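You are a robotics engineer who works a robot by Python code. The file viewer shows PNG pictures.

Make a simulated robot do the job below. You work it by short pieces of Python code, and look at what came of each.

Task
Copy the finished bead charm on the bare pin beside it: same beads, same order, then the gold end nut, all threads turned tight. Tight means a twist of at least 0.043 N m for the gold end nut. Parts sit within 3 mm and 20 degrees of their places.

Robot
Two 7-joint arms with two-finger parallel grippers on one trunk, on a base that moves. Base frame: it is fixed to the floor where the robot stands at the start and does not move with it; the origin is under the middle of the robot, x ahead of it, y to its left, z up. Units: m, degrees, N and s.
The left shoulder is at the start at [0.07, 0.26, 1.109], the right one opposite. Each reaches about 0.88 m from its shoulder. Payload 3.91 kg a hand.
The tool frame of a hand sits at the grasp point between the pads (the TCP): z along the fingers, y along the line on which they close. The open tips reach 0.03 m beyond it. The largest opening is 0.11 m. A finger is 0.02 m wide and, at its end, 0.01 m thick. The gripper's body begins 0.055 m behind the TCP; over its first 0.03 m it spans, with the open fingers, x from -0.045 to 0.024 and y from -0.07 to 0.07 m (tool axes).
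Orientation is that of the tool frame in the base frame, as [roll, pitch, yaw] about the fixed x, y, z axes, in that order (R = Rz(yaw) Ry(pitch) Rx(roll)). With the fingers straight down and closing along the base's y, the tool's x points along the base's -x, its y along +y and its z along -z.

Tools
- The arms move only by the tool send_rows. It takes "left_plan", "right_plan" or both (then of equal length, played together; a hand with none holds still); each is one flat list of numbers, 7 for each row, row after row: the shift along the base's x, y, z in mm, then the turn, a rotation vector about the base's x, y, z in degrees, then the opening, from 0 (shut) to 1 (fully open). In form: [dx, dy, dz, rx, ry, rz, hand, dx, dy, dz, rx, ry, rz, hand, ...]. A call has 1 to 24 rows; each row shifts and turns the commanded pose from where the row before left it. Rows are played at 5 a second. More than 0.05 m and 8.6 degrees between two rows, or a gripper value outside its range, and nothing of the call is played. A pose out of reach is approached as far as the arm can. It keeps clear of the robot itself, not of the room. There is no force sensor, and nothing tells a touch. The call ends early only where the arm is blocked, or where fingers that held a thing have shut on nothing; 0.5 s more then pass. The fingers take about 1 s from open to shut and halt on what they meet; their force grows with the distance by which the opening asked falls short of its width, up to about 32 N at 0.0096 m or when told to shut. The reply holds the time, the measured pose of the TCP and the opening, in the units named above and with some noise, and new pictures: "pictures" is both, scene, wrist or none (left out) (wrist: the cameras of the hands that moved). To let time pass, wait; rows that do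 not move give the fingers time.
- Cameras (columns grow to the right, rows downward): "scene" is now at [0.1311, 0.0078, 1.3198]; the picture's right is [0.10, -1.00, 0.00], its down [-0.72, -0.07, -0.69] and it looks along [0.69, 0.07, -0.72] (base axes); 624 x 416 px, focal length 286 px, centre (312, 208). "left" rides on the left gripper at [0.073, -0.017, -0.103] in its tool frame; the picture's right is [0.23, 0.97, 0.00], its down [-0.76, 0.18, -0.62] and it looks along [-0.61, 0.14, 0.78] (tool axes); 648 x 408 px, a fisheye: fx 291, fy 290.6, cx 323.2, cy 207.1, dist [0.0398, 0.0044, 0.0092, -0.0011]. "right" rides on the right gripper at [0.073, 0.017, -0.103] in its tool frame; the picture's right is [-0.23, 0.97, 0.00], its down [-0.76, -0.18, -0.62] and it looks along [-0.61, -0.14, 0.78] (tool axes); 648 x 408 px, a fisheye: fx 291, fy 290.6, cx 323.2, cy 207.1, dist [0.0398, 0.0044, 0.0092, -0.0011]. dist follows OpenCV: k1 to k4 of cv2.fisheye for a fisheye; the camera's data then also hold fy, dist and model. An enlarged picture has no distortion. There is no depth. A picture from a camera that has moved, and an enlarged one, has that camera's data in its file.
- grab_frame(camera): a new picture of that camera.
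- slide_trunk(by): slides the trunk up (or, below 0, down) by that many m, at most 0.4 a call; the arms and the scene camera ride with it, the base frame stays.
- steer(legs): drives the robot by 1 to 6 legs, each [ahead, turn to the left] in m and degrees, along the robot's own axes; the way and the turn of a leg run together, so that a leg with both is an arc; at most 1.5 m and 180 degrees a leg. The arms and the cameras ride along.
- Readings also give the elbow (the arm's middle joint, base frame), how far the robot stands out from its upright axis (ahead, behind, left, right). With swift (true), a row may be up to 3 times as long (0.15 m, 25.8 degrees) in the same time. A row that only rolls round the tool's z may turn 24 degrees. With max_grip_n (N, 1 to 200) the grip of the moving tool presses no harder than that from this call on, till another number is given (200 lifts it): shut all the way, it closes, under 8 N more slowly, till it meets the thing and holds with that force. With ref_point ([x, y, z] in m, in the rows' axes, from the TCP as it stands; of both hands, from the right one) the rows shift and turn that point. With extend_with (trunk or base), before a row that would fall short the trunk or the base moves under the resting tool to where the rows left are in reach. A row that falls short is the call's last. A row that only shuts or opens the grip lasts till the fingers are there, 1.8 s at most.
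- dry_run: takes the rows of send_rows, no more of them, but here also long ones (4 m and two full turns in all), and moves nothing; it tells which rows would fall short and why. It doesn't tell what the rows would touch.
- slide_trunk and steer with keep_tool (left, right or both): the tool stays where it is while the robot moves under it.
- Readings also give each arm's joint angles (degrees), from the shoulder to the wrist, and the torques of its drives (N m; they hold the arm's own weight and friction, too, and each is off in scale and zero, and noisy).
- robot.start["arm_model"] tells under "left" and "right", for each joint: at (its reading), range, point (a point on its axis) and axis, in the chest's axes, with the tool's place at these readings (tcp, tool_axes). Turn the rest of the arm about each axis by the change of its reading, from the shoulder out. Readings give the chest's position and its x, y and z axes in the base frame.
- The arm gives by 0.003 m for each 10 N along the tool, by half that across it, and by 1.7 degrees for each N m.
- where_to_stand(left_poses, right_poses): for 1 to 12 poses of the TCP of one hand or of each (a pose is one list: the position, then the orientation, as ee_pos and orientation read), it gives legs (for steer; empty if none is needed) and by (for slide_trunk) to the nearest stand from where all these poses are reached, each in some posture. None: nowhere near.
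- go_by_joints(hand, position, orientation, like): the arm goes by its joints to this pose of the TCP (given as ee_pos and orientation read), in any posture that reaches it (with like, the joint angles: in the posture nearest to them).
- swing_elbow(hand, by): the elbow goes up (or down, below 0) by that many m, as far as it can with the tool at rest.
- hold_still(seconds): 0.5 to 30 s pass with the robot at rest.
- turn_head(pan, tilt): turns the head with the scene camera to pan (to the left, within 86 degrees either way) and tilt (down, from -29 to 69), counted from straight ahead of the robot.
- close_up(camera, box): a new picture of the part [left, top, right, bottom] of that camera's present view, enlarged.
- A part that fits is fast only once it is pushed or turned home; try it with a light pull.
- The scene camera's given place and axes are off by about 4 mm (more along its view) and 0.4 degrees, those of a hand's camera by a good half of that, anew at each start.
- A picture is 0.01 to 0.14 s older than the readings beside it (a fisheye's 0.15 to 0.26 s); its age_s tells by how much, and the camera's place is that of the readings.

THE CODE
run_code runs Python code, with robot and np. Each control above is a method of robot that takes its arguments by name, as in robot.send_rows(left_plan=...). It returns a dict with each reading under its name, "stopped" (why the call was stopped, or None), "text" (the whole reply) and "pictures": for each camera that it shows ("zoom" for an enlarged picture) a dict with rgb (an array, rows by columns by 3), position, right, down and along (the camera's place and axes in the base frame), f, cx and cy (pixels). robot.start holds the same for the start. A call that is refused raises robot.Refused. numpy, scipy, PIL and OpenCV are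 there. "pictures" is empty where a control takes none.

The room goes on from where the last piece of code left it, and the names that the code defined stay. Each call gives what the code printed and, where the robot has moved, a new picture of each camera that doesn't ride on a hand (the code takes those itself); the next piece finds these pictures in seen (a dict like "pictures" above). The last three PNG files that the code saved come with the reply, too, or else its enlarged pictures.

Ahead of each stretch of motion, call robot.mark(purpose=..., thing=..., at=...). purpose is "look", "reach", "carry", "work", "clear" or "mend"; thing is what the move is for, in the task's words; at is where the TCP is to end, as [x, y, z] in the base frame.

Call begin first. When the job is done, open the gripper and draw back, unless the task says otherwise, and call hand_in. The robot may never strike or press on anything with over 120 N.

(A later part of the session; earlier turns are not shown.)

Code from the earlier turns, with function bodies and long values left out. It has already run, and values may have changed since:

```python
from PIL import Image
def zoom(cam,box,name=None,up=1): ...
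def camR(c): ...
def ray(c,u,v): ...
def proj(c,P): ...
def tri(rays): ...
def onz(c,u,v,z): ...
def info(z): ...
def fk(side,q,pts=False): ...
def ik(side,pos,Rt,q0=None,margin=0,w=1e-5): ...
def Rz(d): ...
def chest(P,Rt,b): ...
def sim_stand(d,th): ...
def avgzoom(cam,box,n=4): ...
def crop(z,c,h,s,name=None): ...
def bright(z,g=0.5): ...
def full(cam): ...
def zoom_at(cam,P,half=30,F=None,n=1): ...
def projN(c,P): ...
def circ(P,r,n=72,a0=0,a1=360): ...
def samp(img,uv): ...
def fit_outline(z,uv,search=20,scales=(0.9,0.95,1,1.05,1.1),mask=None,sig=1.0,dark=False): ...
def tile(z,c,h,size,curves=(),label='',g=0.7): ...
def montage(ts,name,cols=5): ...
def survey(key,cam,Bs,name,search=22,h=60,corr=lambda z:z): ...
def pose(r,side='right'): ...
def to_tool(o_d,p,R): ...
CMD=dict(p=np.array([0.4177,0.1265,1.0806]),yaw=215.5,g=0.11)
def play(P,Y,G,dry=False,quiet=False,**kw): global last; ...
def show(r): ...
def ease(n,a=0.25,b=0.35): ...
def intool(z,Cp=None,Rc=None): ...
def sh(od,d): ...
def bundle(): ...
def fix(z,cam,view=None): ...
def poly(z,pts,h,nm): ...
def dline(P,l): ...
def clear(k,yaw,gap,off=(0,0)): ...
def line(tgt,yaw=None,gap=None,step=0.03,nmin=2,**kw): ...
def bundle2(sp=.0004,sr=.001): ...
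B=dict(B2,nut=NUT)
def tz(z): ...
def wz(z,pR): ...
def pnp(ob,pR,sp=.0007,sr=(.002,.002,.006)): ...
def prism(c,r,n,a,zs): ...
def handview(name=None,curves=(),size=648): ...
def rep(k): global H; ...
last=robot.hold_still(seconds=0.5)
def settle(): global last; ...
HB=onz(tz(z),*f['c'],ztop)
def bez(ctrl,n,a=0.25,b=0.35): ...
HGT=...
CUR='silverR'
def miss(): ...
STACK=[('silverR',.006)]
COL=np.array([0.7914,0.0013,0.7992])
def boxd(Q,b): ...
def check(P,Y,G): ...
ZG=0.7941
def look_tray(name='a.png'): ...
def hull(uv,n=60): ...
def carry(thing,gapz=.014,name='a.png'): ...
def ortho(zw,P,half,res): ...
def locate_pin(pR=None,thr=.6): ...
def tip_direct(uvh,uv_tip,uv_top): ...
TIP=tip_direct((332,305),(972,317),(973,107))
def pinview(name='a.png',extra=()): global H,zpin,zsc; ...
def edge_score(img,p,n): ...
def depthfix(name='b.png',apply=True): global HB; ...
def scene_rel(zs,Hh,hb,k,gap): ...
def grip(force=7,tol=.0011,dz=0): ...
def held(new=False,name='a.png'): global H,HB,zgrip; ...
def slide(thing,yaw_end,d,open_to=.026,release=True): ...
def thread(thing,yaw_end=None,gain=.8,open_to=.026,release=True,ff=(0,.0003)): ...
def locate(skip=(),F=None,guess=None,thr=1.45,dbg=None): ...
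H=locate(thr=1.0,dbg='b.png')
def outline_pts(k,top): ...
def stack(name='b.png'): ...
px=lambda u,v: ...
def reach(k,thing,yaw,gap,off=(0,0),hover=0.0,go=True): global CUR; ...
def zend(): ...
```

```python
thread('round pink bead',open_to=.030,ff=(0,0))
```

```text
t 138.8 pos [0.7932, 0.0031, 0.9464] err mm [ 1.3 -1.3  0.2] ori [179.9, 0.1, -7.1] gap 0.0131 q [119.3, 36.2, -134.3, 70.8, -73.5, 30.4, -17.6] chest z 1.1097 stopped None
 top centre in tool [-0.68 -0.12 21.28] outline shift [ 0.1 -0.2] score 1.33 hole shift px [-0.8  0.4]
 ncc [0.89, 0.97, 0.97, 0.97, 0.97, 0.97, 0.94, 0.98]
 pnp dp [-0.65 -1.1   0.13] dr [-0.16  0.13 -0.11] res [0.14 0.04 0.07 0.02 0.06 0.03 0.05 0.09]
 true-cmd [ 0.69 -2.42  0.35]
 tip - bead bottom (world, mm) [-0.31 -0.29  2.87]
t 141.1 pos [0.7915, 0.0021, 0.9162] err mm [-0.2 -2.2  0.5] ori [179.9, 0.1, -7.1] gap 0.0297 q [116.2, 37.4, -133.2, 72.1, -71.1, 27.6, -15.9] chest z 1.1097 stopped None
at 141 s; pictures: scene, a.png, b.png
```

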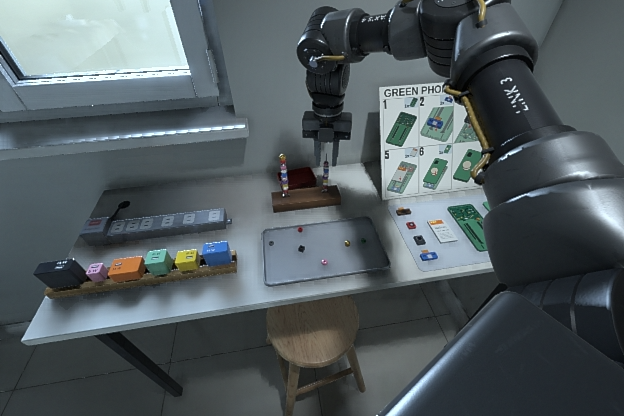

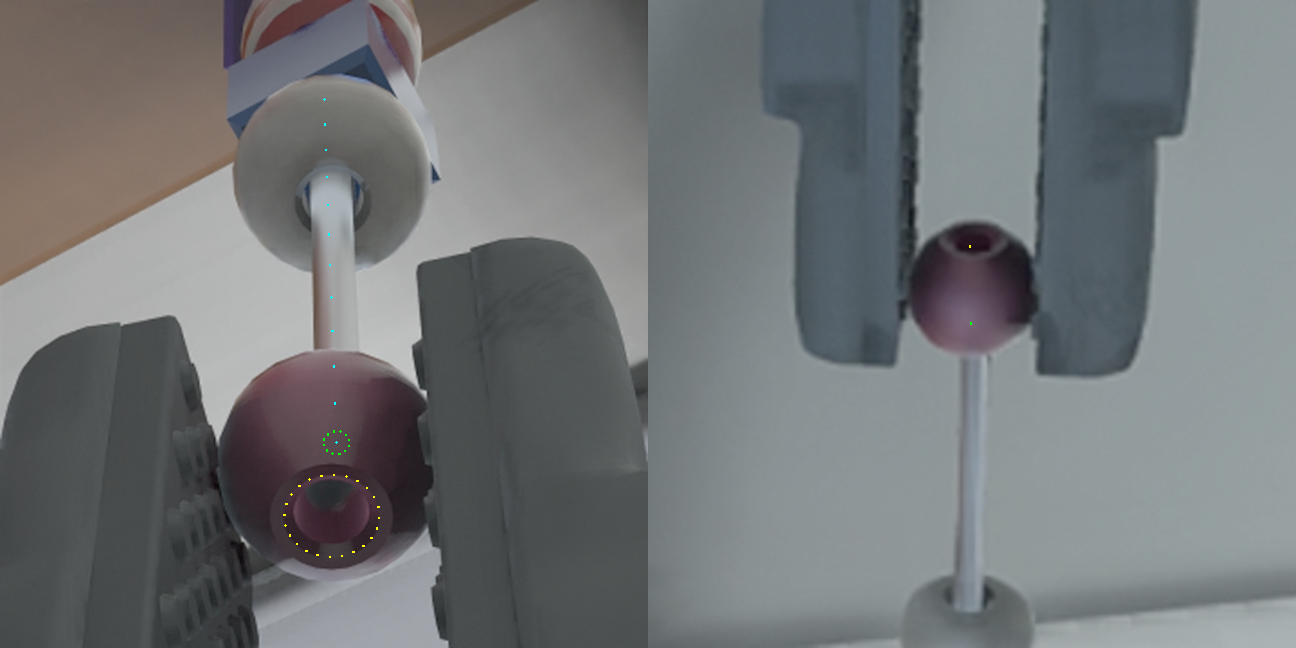

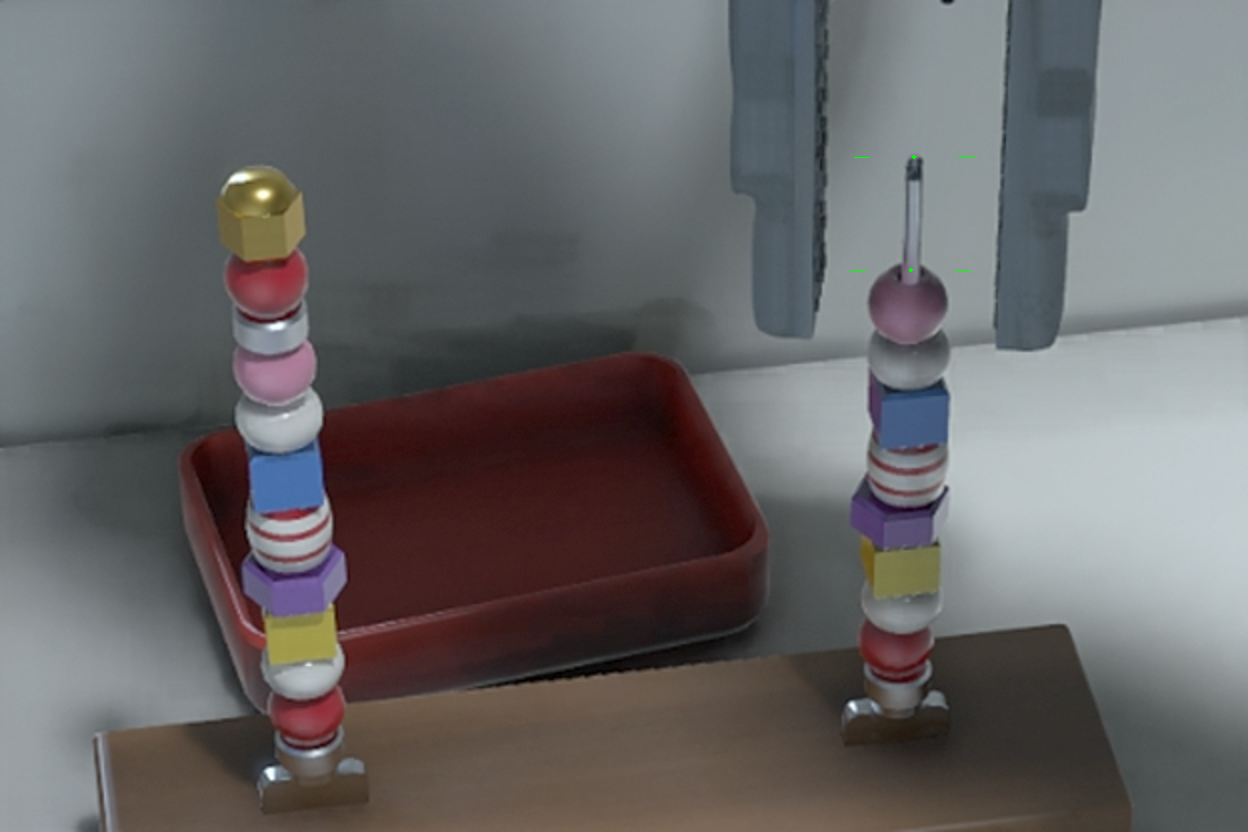

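```python
clear('silverL',-75,.026)
reach('silverL','second silver bead',-75,0.024,off=(0.0001,0.0007),hover=.0002)
```

```text
silverL yaw -75 neighbour 50.3 black rims 18.9 8.1 pins [150. 127.]
 clearances mm {'finger': 3, 'body': 44, 'cam': 94, 'stand': 85}
at 141 s; pictures: none, as the robot has not moved
```

```python
def reach(k,thing,yaw,gap,off=(0,0),hover=0.0,go=True):
    global CUR
    CUR=k;p=CMD['p'].copy();tgt=np.r_[B[k][:2]+off+[.0003,.0007],ZG+hover];back=-Rz(CMD['yaw']+4)[:,0]
    ctrl=[p,p+back*.04+[0,0,.008],p+back*.075+[0,0,.006],p+back*.10+[0,0,-.004],np.r_[tgt[:2],max(p[2]-.02,.88)],np.r_[tgt[:2],tgt[2]+.05],tgt]
    L=np.linalg.norm(np.diff(bez(ctrl,40)[0],axis=0),axis=1).sum()
    n=int(max(np.ceil(1.5*L/.03),abs(yaw-CMD['yaw'])/7+7));P,s=bez(ctrl,n,.25,.42)
    i0=int(np.argmax(np.linalg.norm(P-p,axis=1)>.035))
    Y=np.interp(np.arange(n),[i0-1,n-3],[CMD['yaw'],yaw]);G=[CMD['g']]*(i0+2)+[gap]*(n-i0-2)
    ok=check(P,Y,G)>.003
    if ok and go and 'every row' in play(P,Y,G,dry=True):
        robot.mark(purpose='reach',thing=thing,at=[float(tgt[0]),float(tgt[1]),ZG])
        play(P,Y,G,quiet=True);settle();look_tray()
reach('silverL','second silver bead',-75,0.024,off=(0.0001,0.0007),hover=.0002)
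```

```text
clearances mm {'finger': 3, 'body': 46, 'cam': 89, 'stand': 85}
16 rows: every row is in reach
t 145.1 pos [0.6303, 0.1414, 0.7946] err mm [-1.1 -1.4  0.3] ori [-180.0, 0.0, -75.1] gap 0.0241 q [98.1, 28.0, -115.0, 94.0, -68.3, 5.8, 86.3] chest z 1.1094 stopped None
  {'redL': 0.8, 'silverL': 0.0}
[0.6303 0.1414 0.7946] true-cmd [-1.11 -1.42  0.3 ] bead in tool [ 0.16 -0.69 26.45]
at 145 s; pictures: scene, a.png
```

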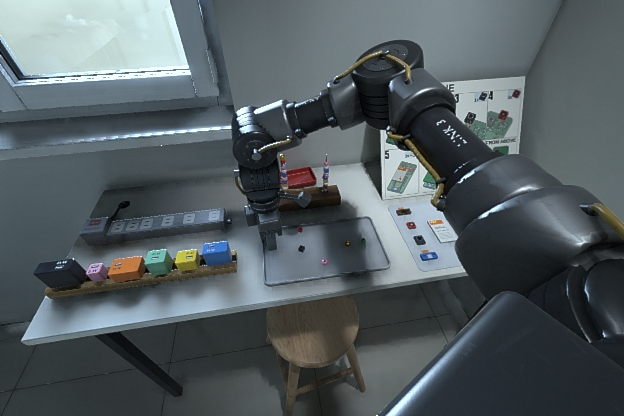

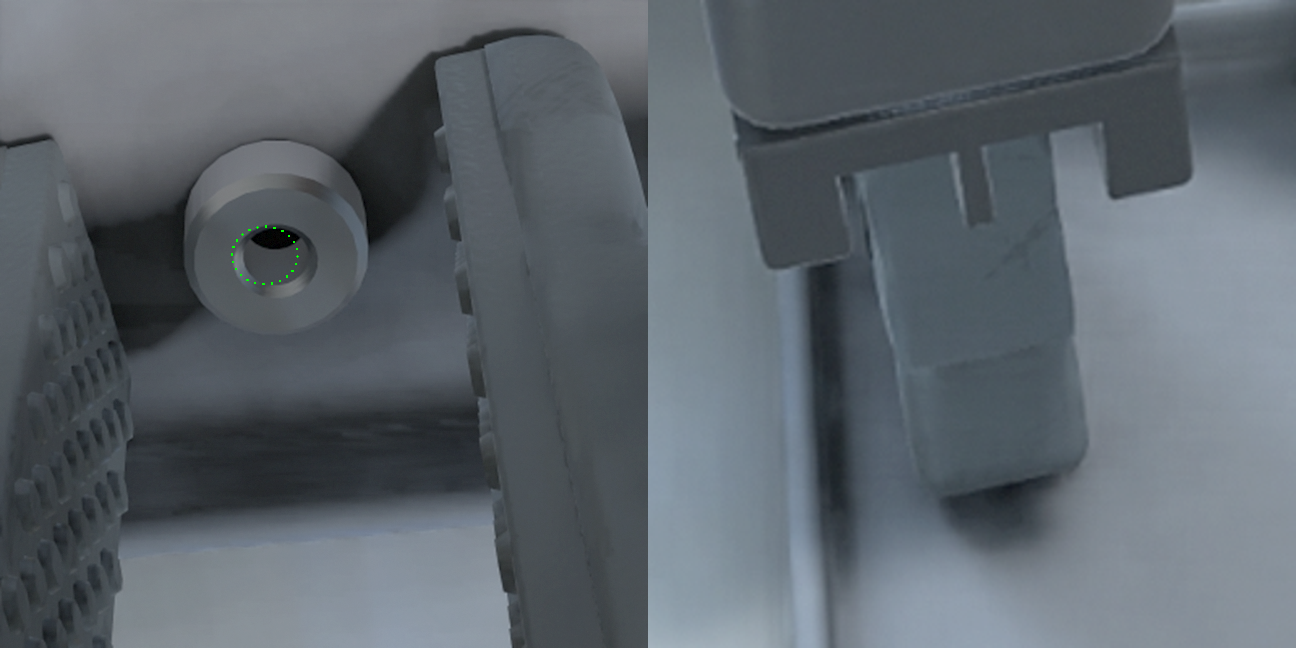

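```python
grip()
BIAS=np.array([.0002,.0020,-0.0002])
if abs(last['right_finger_gap']-.0122)<.0008 and abs(HB[1])<.0006:
    carry('second silver bead',gapz=.0055);depthfix();d=miss()
```

```text
t 147.0 pos [0.6299, 0.1421, 0.796] err mm [-1.5 -0.7  1.7] ori [179.9, 0.0, -75.2] gap 0.0116 q [98.2, 27.9, -115.0, 93.9, -68.3, 5.9, 86.2] chest z 1.1094 stopped None
  {'redL': 0.8}
 true-cmd [-1.51 -0.72  1.7 ] old top in tool [ 0.94 -0.95 27.4 ]
 top centre in tool [ 2.3   0.53 27.4 ] hole shift px [  3.3 -18.9] score 0.77
 clearances mm {'finger': 8, 'body': 56, 'cam': 124, 'stand': 92}
17 rows: every row is in reach
t 151.3 pos [0.7886, 0.0024, 0.9554] err mm [-0.8 -2.2  0.6] ori [180.0, -0.1, -7.2] gap 0.0116 q [122.5, 35.3, -139.5, 73.5, -69.2, 33.0, -14.5] chest z 1.1095 stopped None
 top centre in tool [ 2.5   0.71 27.4 ] hole shift px [ 2.  -2.9] score 0.59
 ncc [0.92, 0.96, 0.98, 0.98, 0.98, 0.98, 0.93, 0.98]
 pnp dp [ 0.87 -0.41 -1.11] dr [-0.11  0.14 -0.04] res [0.1  0.04 0.08 0.04 0.02 0.02 0.07 0.04]
 true-cmd [ 0.04 -2.6  -0.53]
 tip - bead bottom (world, mm) [-0.39  0.88 -4.77]
 scene off [-2.41 -1.12] depth shift mm 0.67
 HB [ 2.19  0.65 27.99]
 tip - bead bottom (world, mm) [-0.09  0.78 -4.17]
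at 151 s; pictures: scene, c.png, a.png, b.png
```

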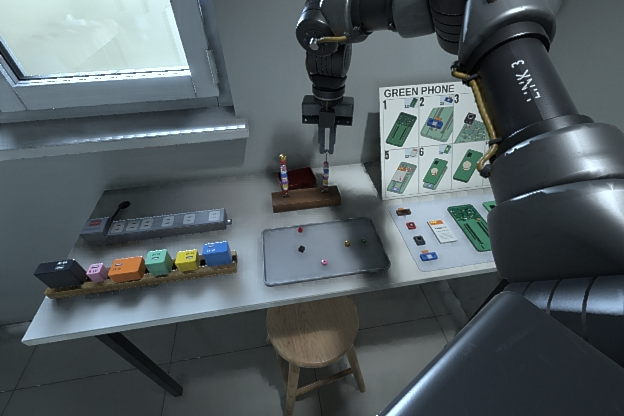

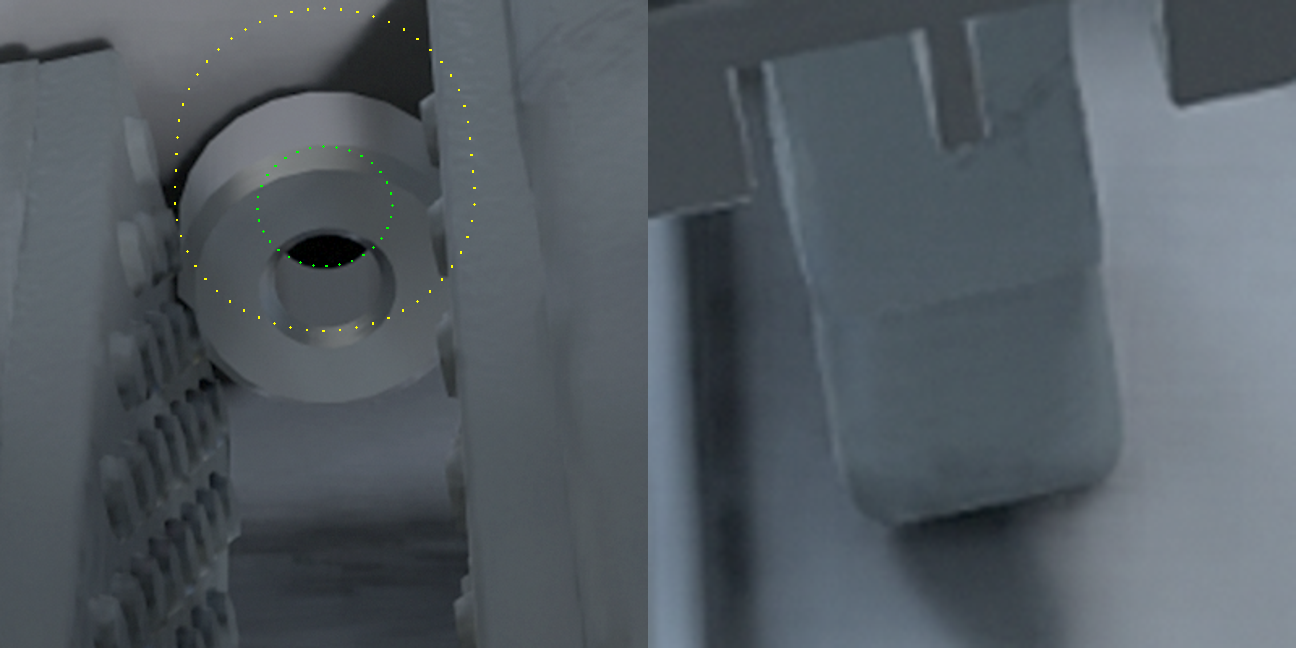

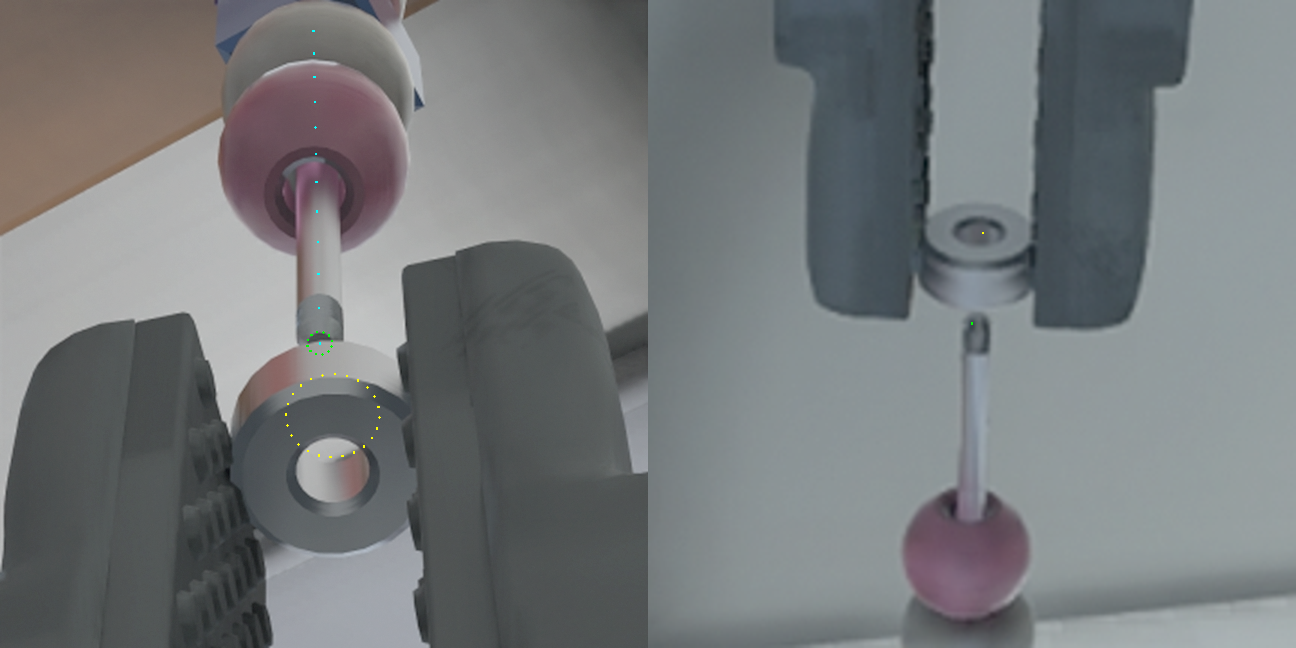

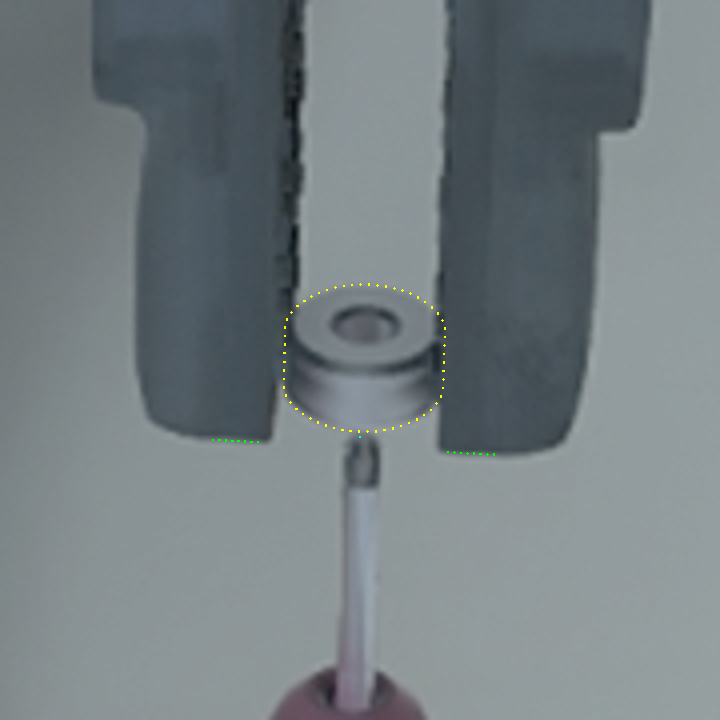

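```python
def bead_direct(uvh,uv_tip,uv_top):
    s=fix(zsc,'scene');c=np.round(proj(s,TIP));px=lambda q:((np.array(q,float)-[648,0])/3+c-108)
    dp=proj(s,TIP)-px(uv_tip)
    Pn,e=tri([ray(wz(zpin,H),*uvh),ray(s,*(px(uv_top)+dp))]);hb=H[1].T@(Pn-H[0]);print(' top in tool',(hb*1000).round(2),e);return hb
HB=bead_direct((333,476),(977,316),(979,230));held(False,'c.png');d=miss()
```

```text
top in tool [-0.69 -0.02 25.98] [np.float64(0.0), np.float64(0.0)]
 top centre in tool [-0.73 -0.04 25.98] hole shift px [-0.2  0.8] score 1.11
 tip - bead bottom (world, mm) [ 2.72 -0.27 -6.18]
at 151 s; pictures: c.png
```

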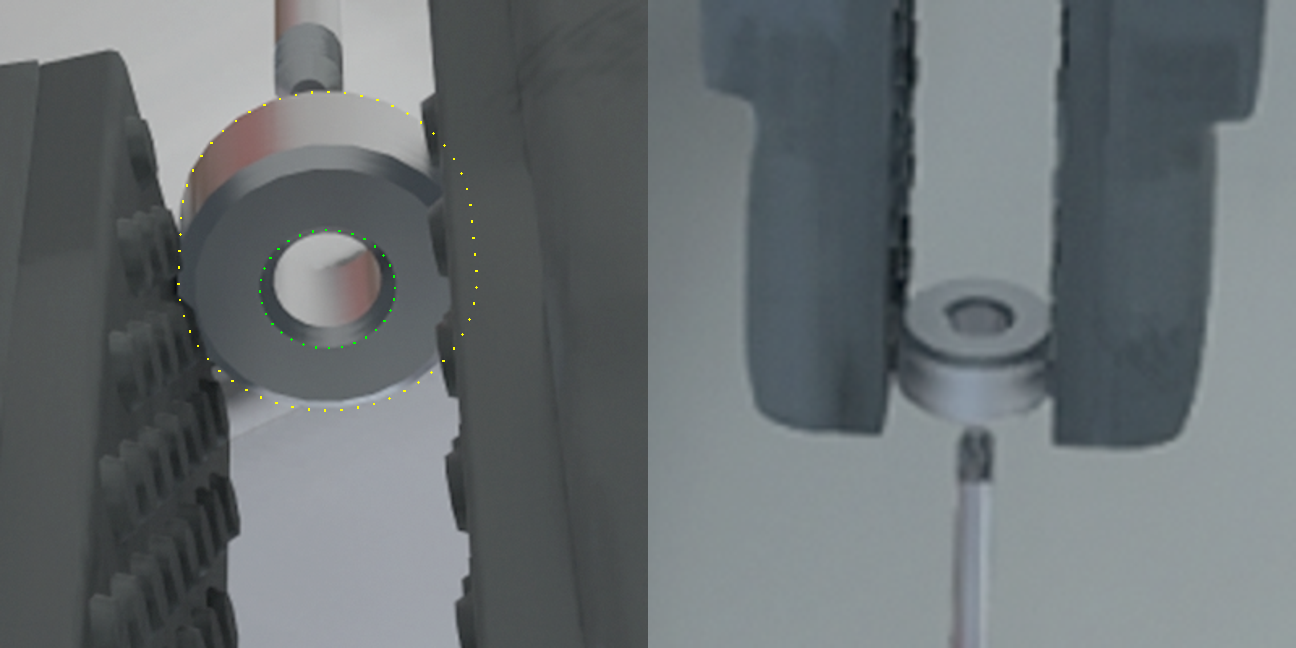

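```python
line(CMD['p']+[d[0],d[1],d[2]+.0026],nmin=2,quiet=True);settle();pinview('c.png');d=miss()
if np.linalg.norm(d[:2])<.0012: thread('second silver bead',open_to=.030,ff=(0,0))
```

```text
t 152.4 pos [0.7919, 0.0019, 0.9512] err mm [-0.2 -2.4 -0. ] ori [180.0, -0.1, -7.2] gap 0.0116 q [122.0, 35.1, -139.7, 72.8, -69.0, 33.1, -14.9] chest z 1.1095 stopped None
 ncc [0.89, 0.96, 0.98, 0.98, 0.97, 0.97, 0.96, 0.98]
 pnp dp [-0.27 -0.13  0.39] dr [-0.11  0.11 -0.04] res [0.07 0.03 0.03 0.05 0.05 0.07 0.02 0.06]
 true-cmd [-0.51 -2.54  0.34]
 tip - bead bottom (world, mm) [ 0.54 -0.06 -3.47]
t 154.1 pos [0.7927, 0.0027, 0.9442] err mm [ 0.1 -1.6  0.2] ori [180.0, -0.1, -7.2] gap 0.0116 q [119.6, 36.3, -135.1, 71.6, -72.2, 30.3, -16.7] chest z 1.1092 stopped None
 top centre in tool [-0.69 -0.04 25.98] hole shift px [-0.1 -0.4] score 1.06
 ncc [0.88, 0.97, 0.97, 0.96, 0.96, 0.97, 0.95, 0.97]
 pnp dp [-0.07 -0.92 -0.06] dr [-0.09  0.12 -0.06] res [0.17 0.02 0.07 0.02 0.08 0.09 0.03 0.05]
 true-cmd [ 0.06 -2.48  0.17]
 tip - bead bottom (world, mm) [-0.5  -0.07  3.97]
t 156.0 pos [0.7922, 0.0021, 0.9276] err mm [-0.1 -2.1  1.2] ori [180.0, -0.1, -7.2] gap 0.0305 q [117.7, 36.9, -134.6, 72.0, -70.8, 28.9, -16.0] chest z 1.1092 stopped None
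at 156 s; pictures: scene, c.png, a.png, b.png
```

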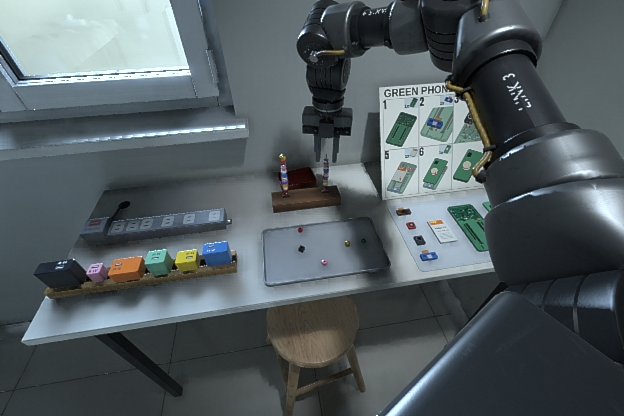

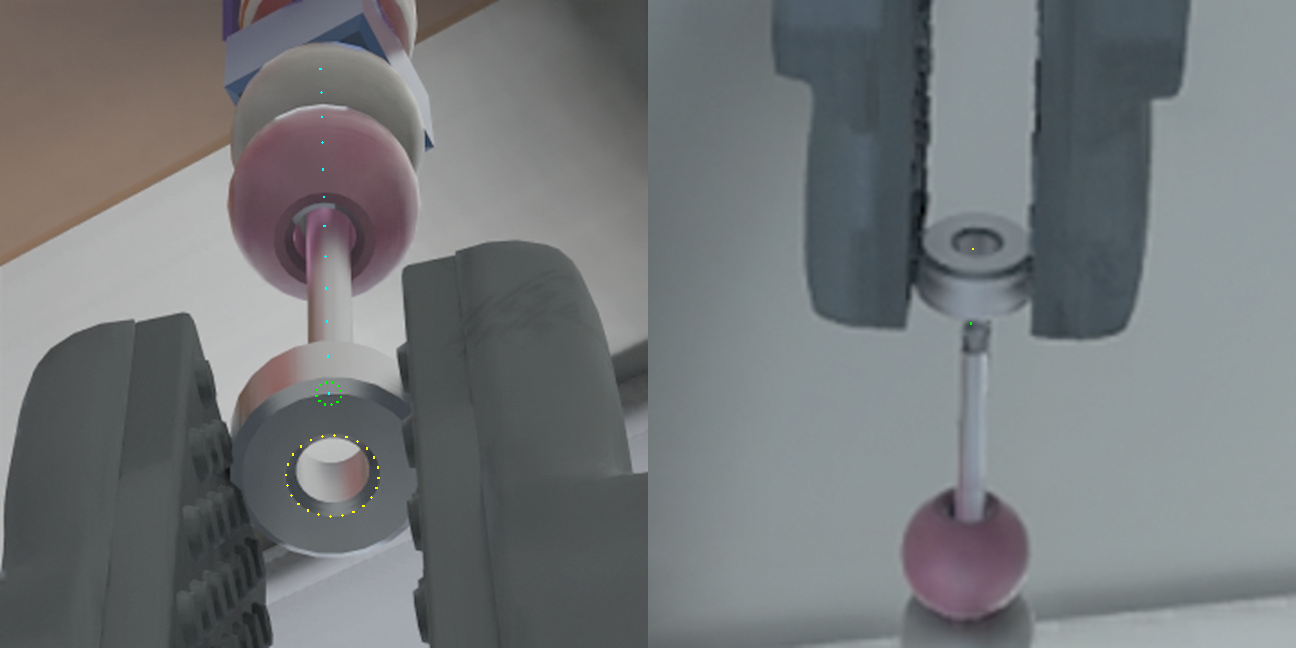

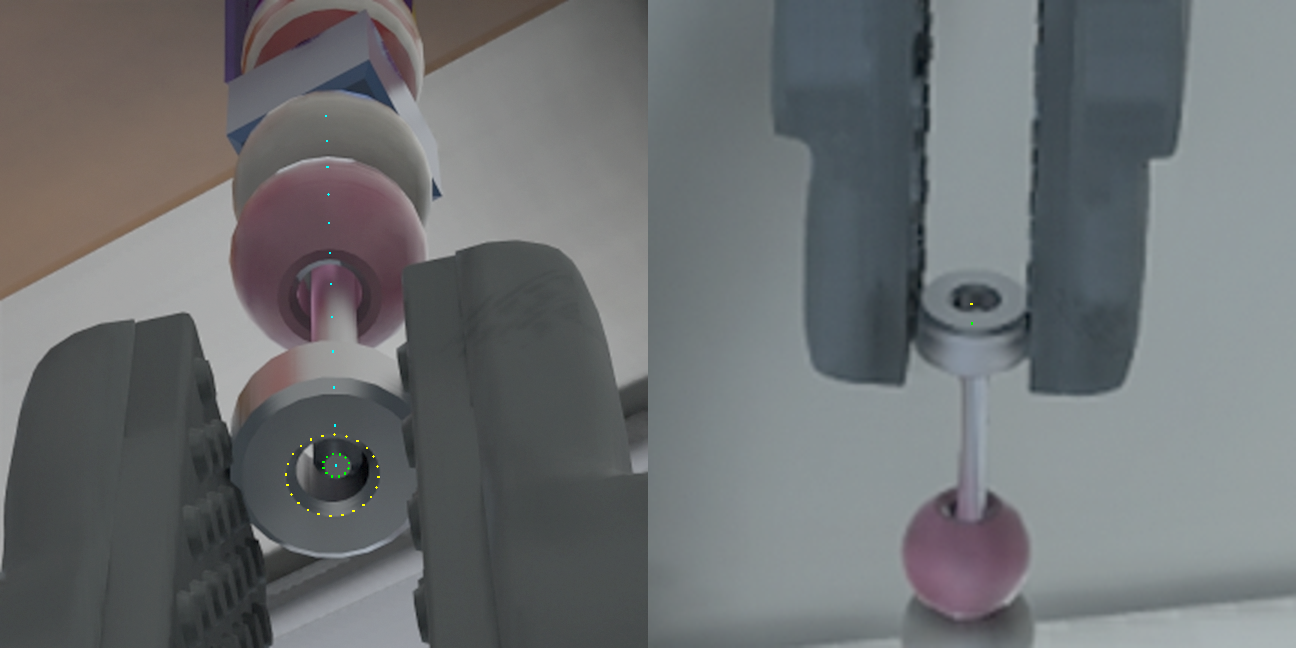

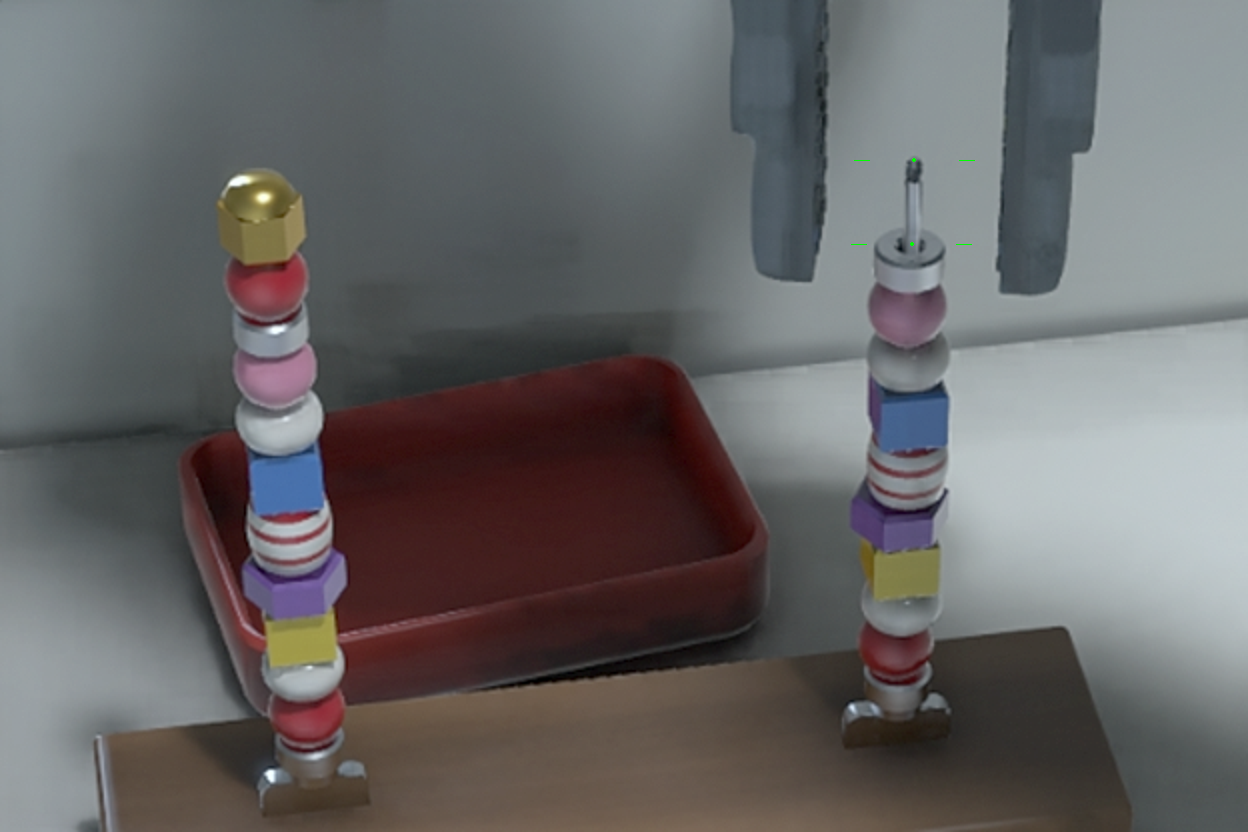

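```python
clear('redL',8,.025,(-.001,0))
reach('redL','second red bead',8,0.024,off=(-0.0007,0.0005),hover=.0005)
```

```text
redL yaw 8 neighbour 42.0 black rims 5.1 72.8 pins [41. 28.]
 clearances mm {'finger': 4, 'body': 63, 'cam': 26, 'stand': 71}
12 rows: every row is in reach
t 159.4 pos [0.6711, 0.0704, 0.7961] err mm [ 0.8 -1.7  1.5] ori [179.9, -0.2, 7.8] gap 0.0238 q [103.4, 35.9, -125.0, 96.5, -62.2, 7.5, -3.2] chest z 1.1084 stopped None
  {'redL': 0.8}
[0.6711 0.0704 0.7961] true-cmd [ 0.8 -1.7  1.5] bead in tool [-0.4  -0.59 21.97]
at 159 s; pictures: scene, a.png
```

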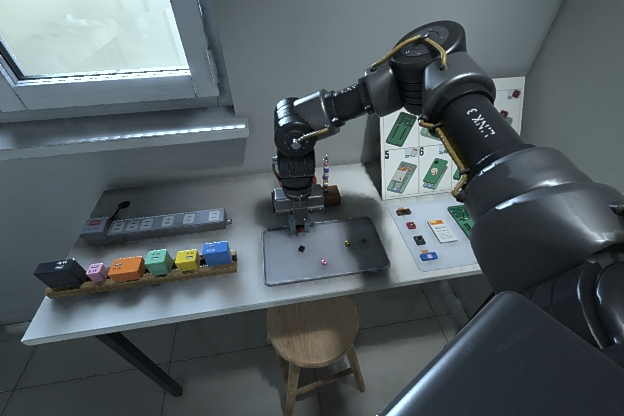

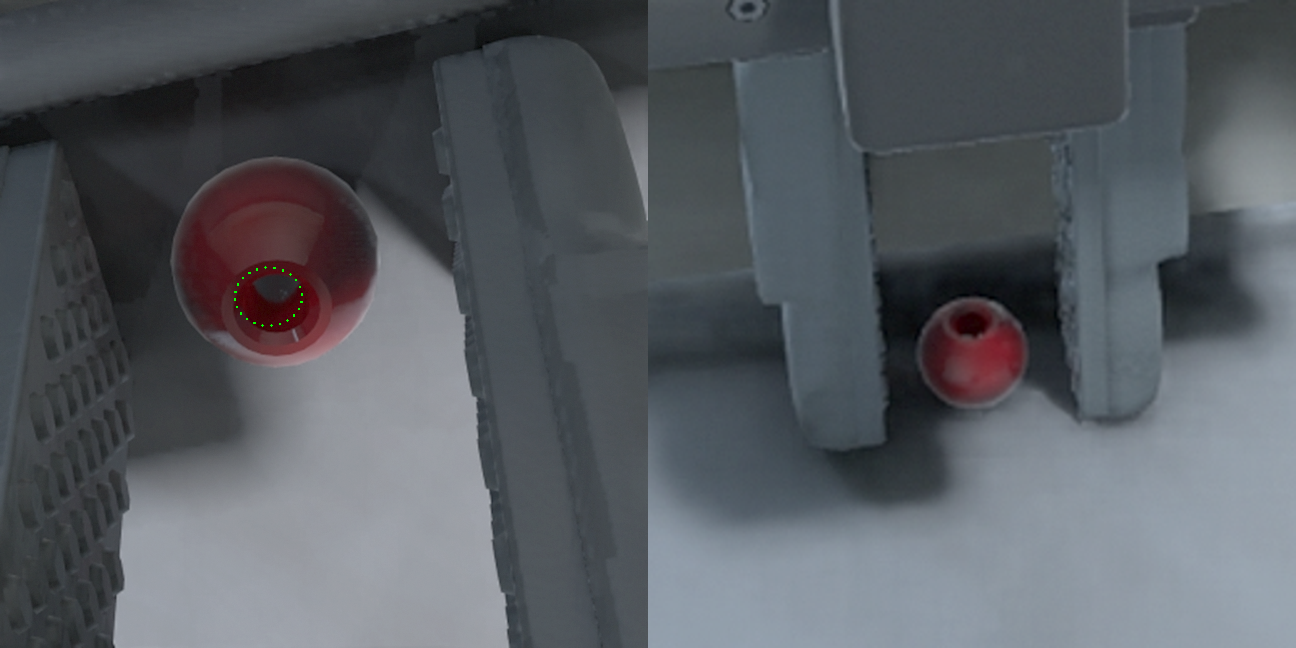

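```python
play([CMD['p']],[CMD['yaw']],[0],max_grip_n=7,quiet=True);settle()
HB=np.array([0,0,.0204]);held(False,'c.png')
if abs(last['right_finger_gap']-.0136)<.0008 and abs(HB[1])<.0004 and abs(HB[0])<.0012:
    carry('second red bead',gapz=.005);depthfix();d=miss()
```

```text
t 161.0 pos [0.6713, 0.0707, 0.7959] err mm [ 1.  -1.4  1.3] ori [179.9, -0.2, 7.8] gap 0.0126 q [103.3, 35.9, -125.0, 96.4, -62.2, 7.6, -3.3] chest z 1.1084 stopped None
 top centre in tool [-0.21 -0.12 20.4 ] outline shift [-1.  3.] score 1.15 hole shift px [-5.   2.2]
at 161 s; pictures: scene, c.png
```

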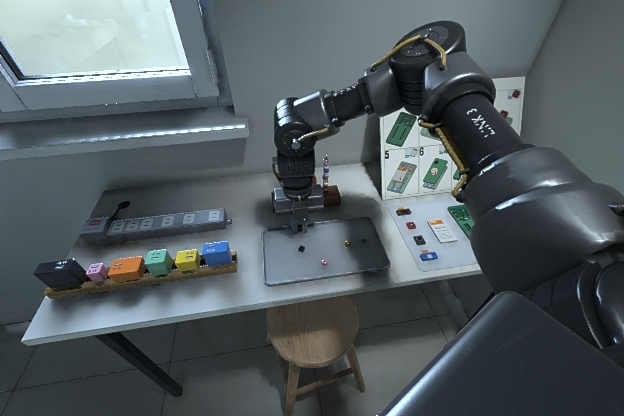

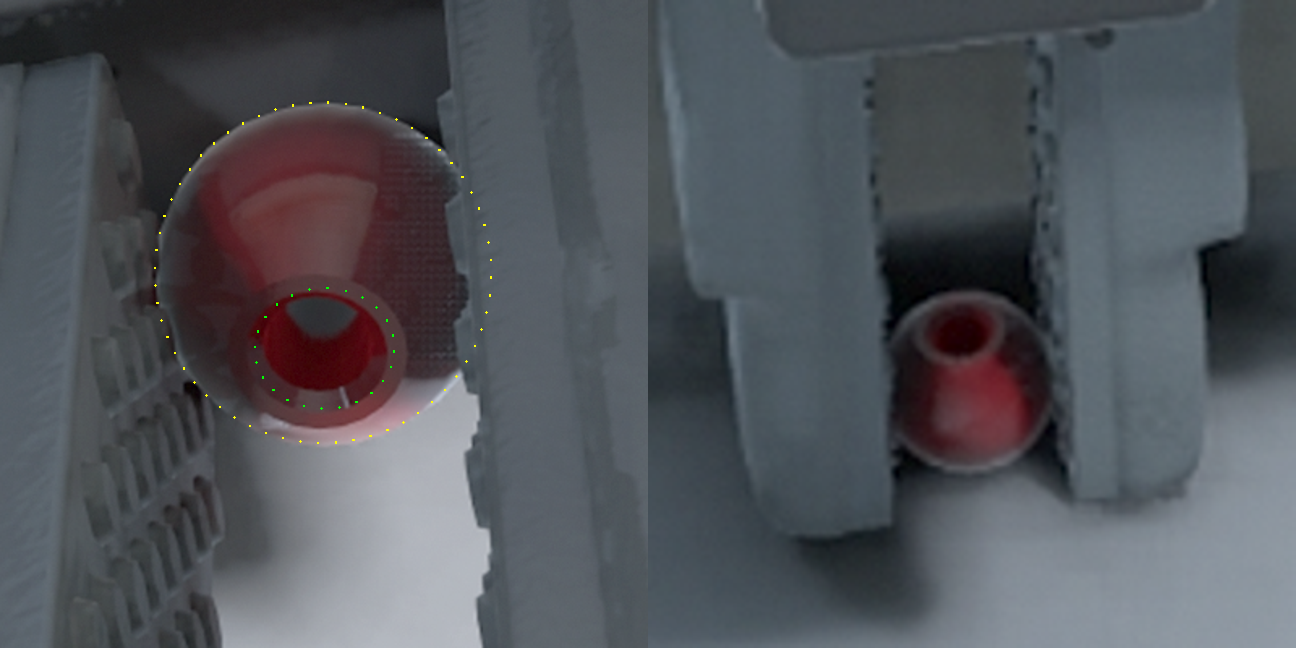

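```python
carry('second red bead',gapz=.005);depthfix();d=miss()
```

```text
clearances mm {'finger': 7, 'body': 66, 'cam': 26, 'stand': 72}
14 rows: every row is in reach
t 164.8 pos [0.7905, 0.0024, 0.9534] err mm [-1.3 -1.2  0.1] ori [179.9, -0.1, -7.1] gap 0.0127 q [120.2, 36.2, -134.5, 71.0, -73.7, 30.7, -17.5] chest z 1.108 stopped None
 top centre in tool [-0.28 -0.12 20.4 ] outline shift [0.1 0.9] score 1.27 hole shift px [-4.9  0.6]
 ncc [0.9, 0.96, 0.98, 0.98, 0.98, 0.98, 0.97, 0.97]
 pnp dp [ 1.69 -0.17 -0.66] dr [-0.01  0.09 -0.16] res [0.06 0.01 0.04 0.05 0.03 0.02 0.05 0.06]
 true-cmd [ 0.36 -1.41 -0.59]
 tip - bead bottom (world, mm) [-0.49 -0.54 -4.21]
 scene off [ 0.42 -2.99] depth shift mm 0.1
 HB [-0.33 -0.13 20.48]
 tip - bead bottom (world, mm) [-0.44 -0.56 -4.13]
at 165 s; pictures: scene, a.png, b.png
```

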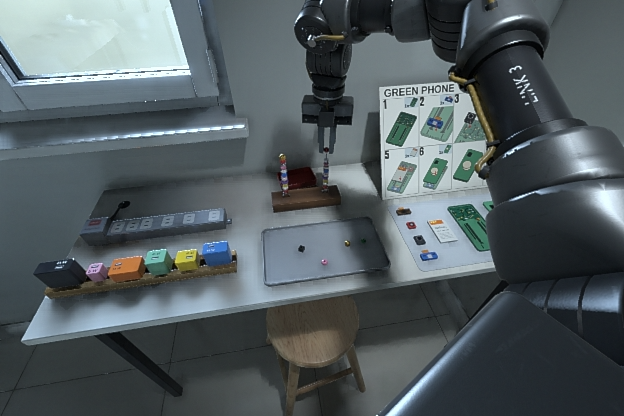

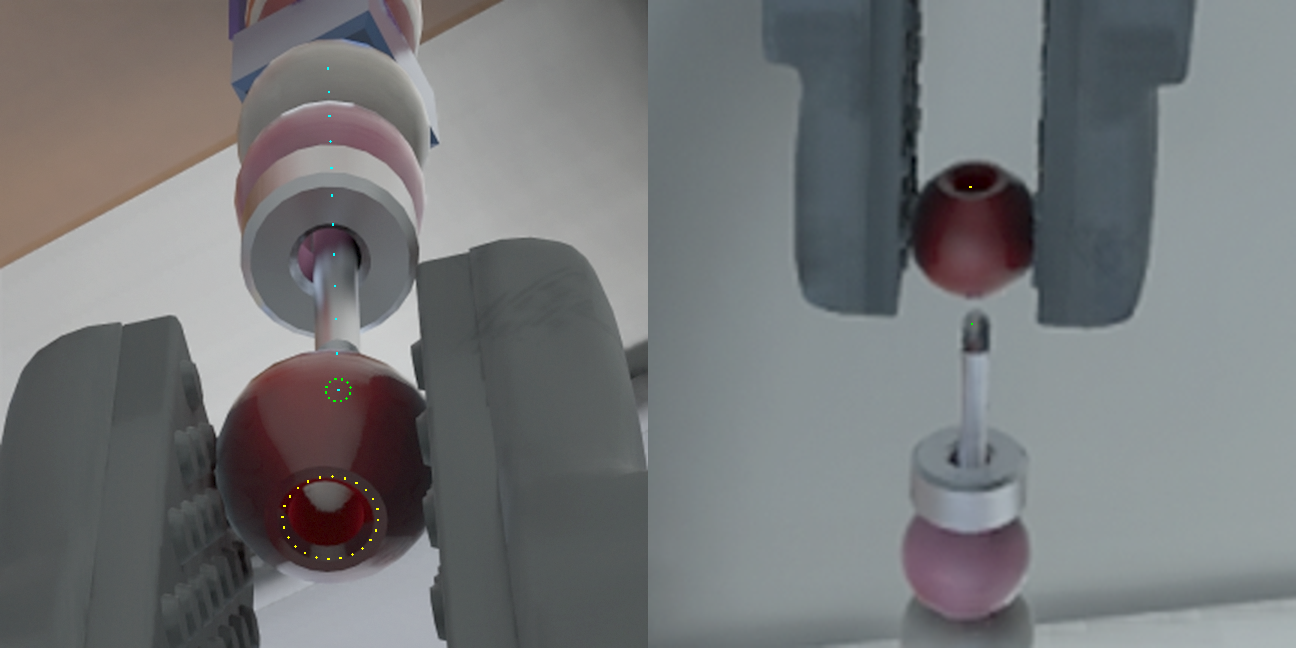

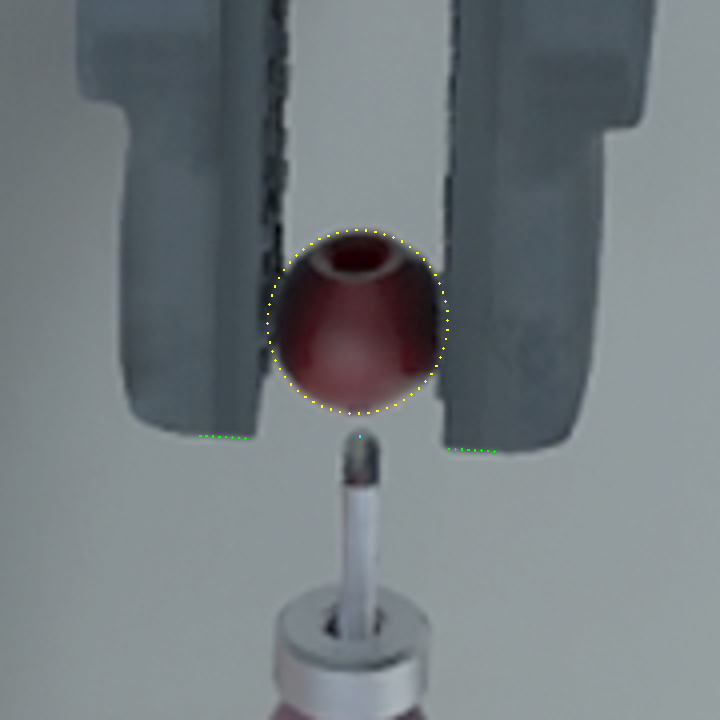

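```python
thread('second red bead',open_to=.030,ff=(0,.0005))
pinview('c.png');Image.fromarray(full('right')['rgb']).resize((1296,816),Image.LANCZOS).save('a.png')
```

```text
t 166.3 pos [0.7915, 0.0022, 0.9446] err mm [ 0.  -1.5 -0.8] ori [179.9, -0.1, -7.1] gap 0.0127 q [119.6, 36.6, -134.2, 71.6, -73.2, 29.9, -17.0] chest z 1.108 stopped None
 top centre in tool [-0.34 -0.15 20.48] outline shift [-0.2  0.1] score 1.23 hole shift px [-4.6  0.8]
 ncc [0.92, 0.97, 0.98, 0.97, 0.97, 0.98, 0.96, 0.97]
 pnp dp [ 0.14 -0.54  1.27] dr [ 0.02  0.11 -0.14] res [0.09 0.02 0.08 0.01 0.04 0.02 0.08 0.09]
 true-cmd [ 0.17 -2.03  0.46]
 tip - bead bottom (world, mm) [ 0.12 -0.03  2.74]
t 168.5 pos [0.7896, 0.003, 0.9325] err mm [-1.9 -0.7 -0.4] ori [179.9, -0.1, -7.1] gap 0.0298 q [118.3, 37.1, -133.7, 72.3, -72.2, 28.7, -16.2] chest z 1.108 stopped None
 ncc [0.9, 0.96, 0.98, 0.96, 0.96, 0.94, 0.93, 0.96]
 pnp dp [ 1.49 -1.13  1.04] dr [ 0.02  0.12 -0.17] res [0.18 0.06 0.06 0.13 0.07 0.1  0.07 0.11]
 true-cmd [-0.44 -1.8   0.66]
at 169 s; pictures: scene, b.png, c.png, a.png
```

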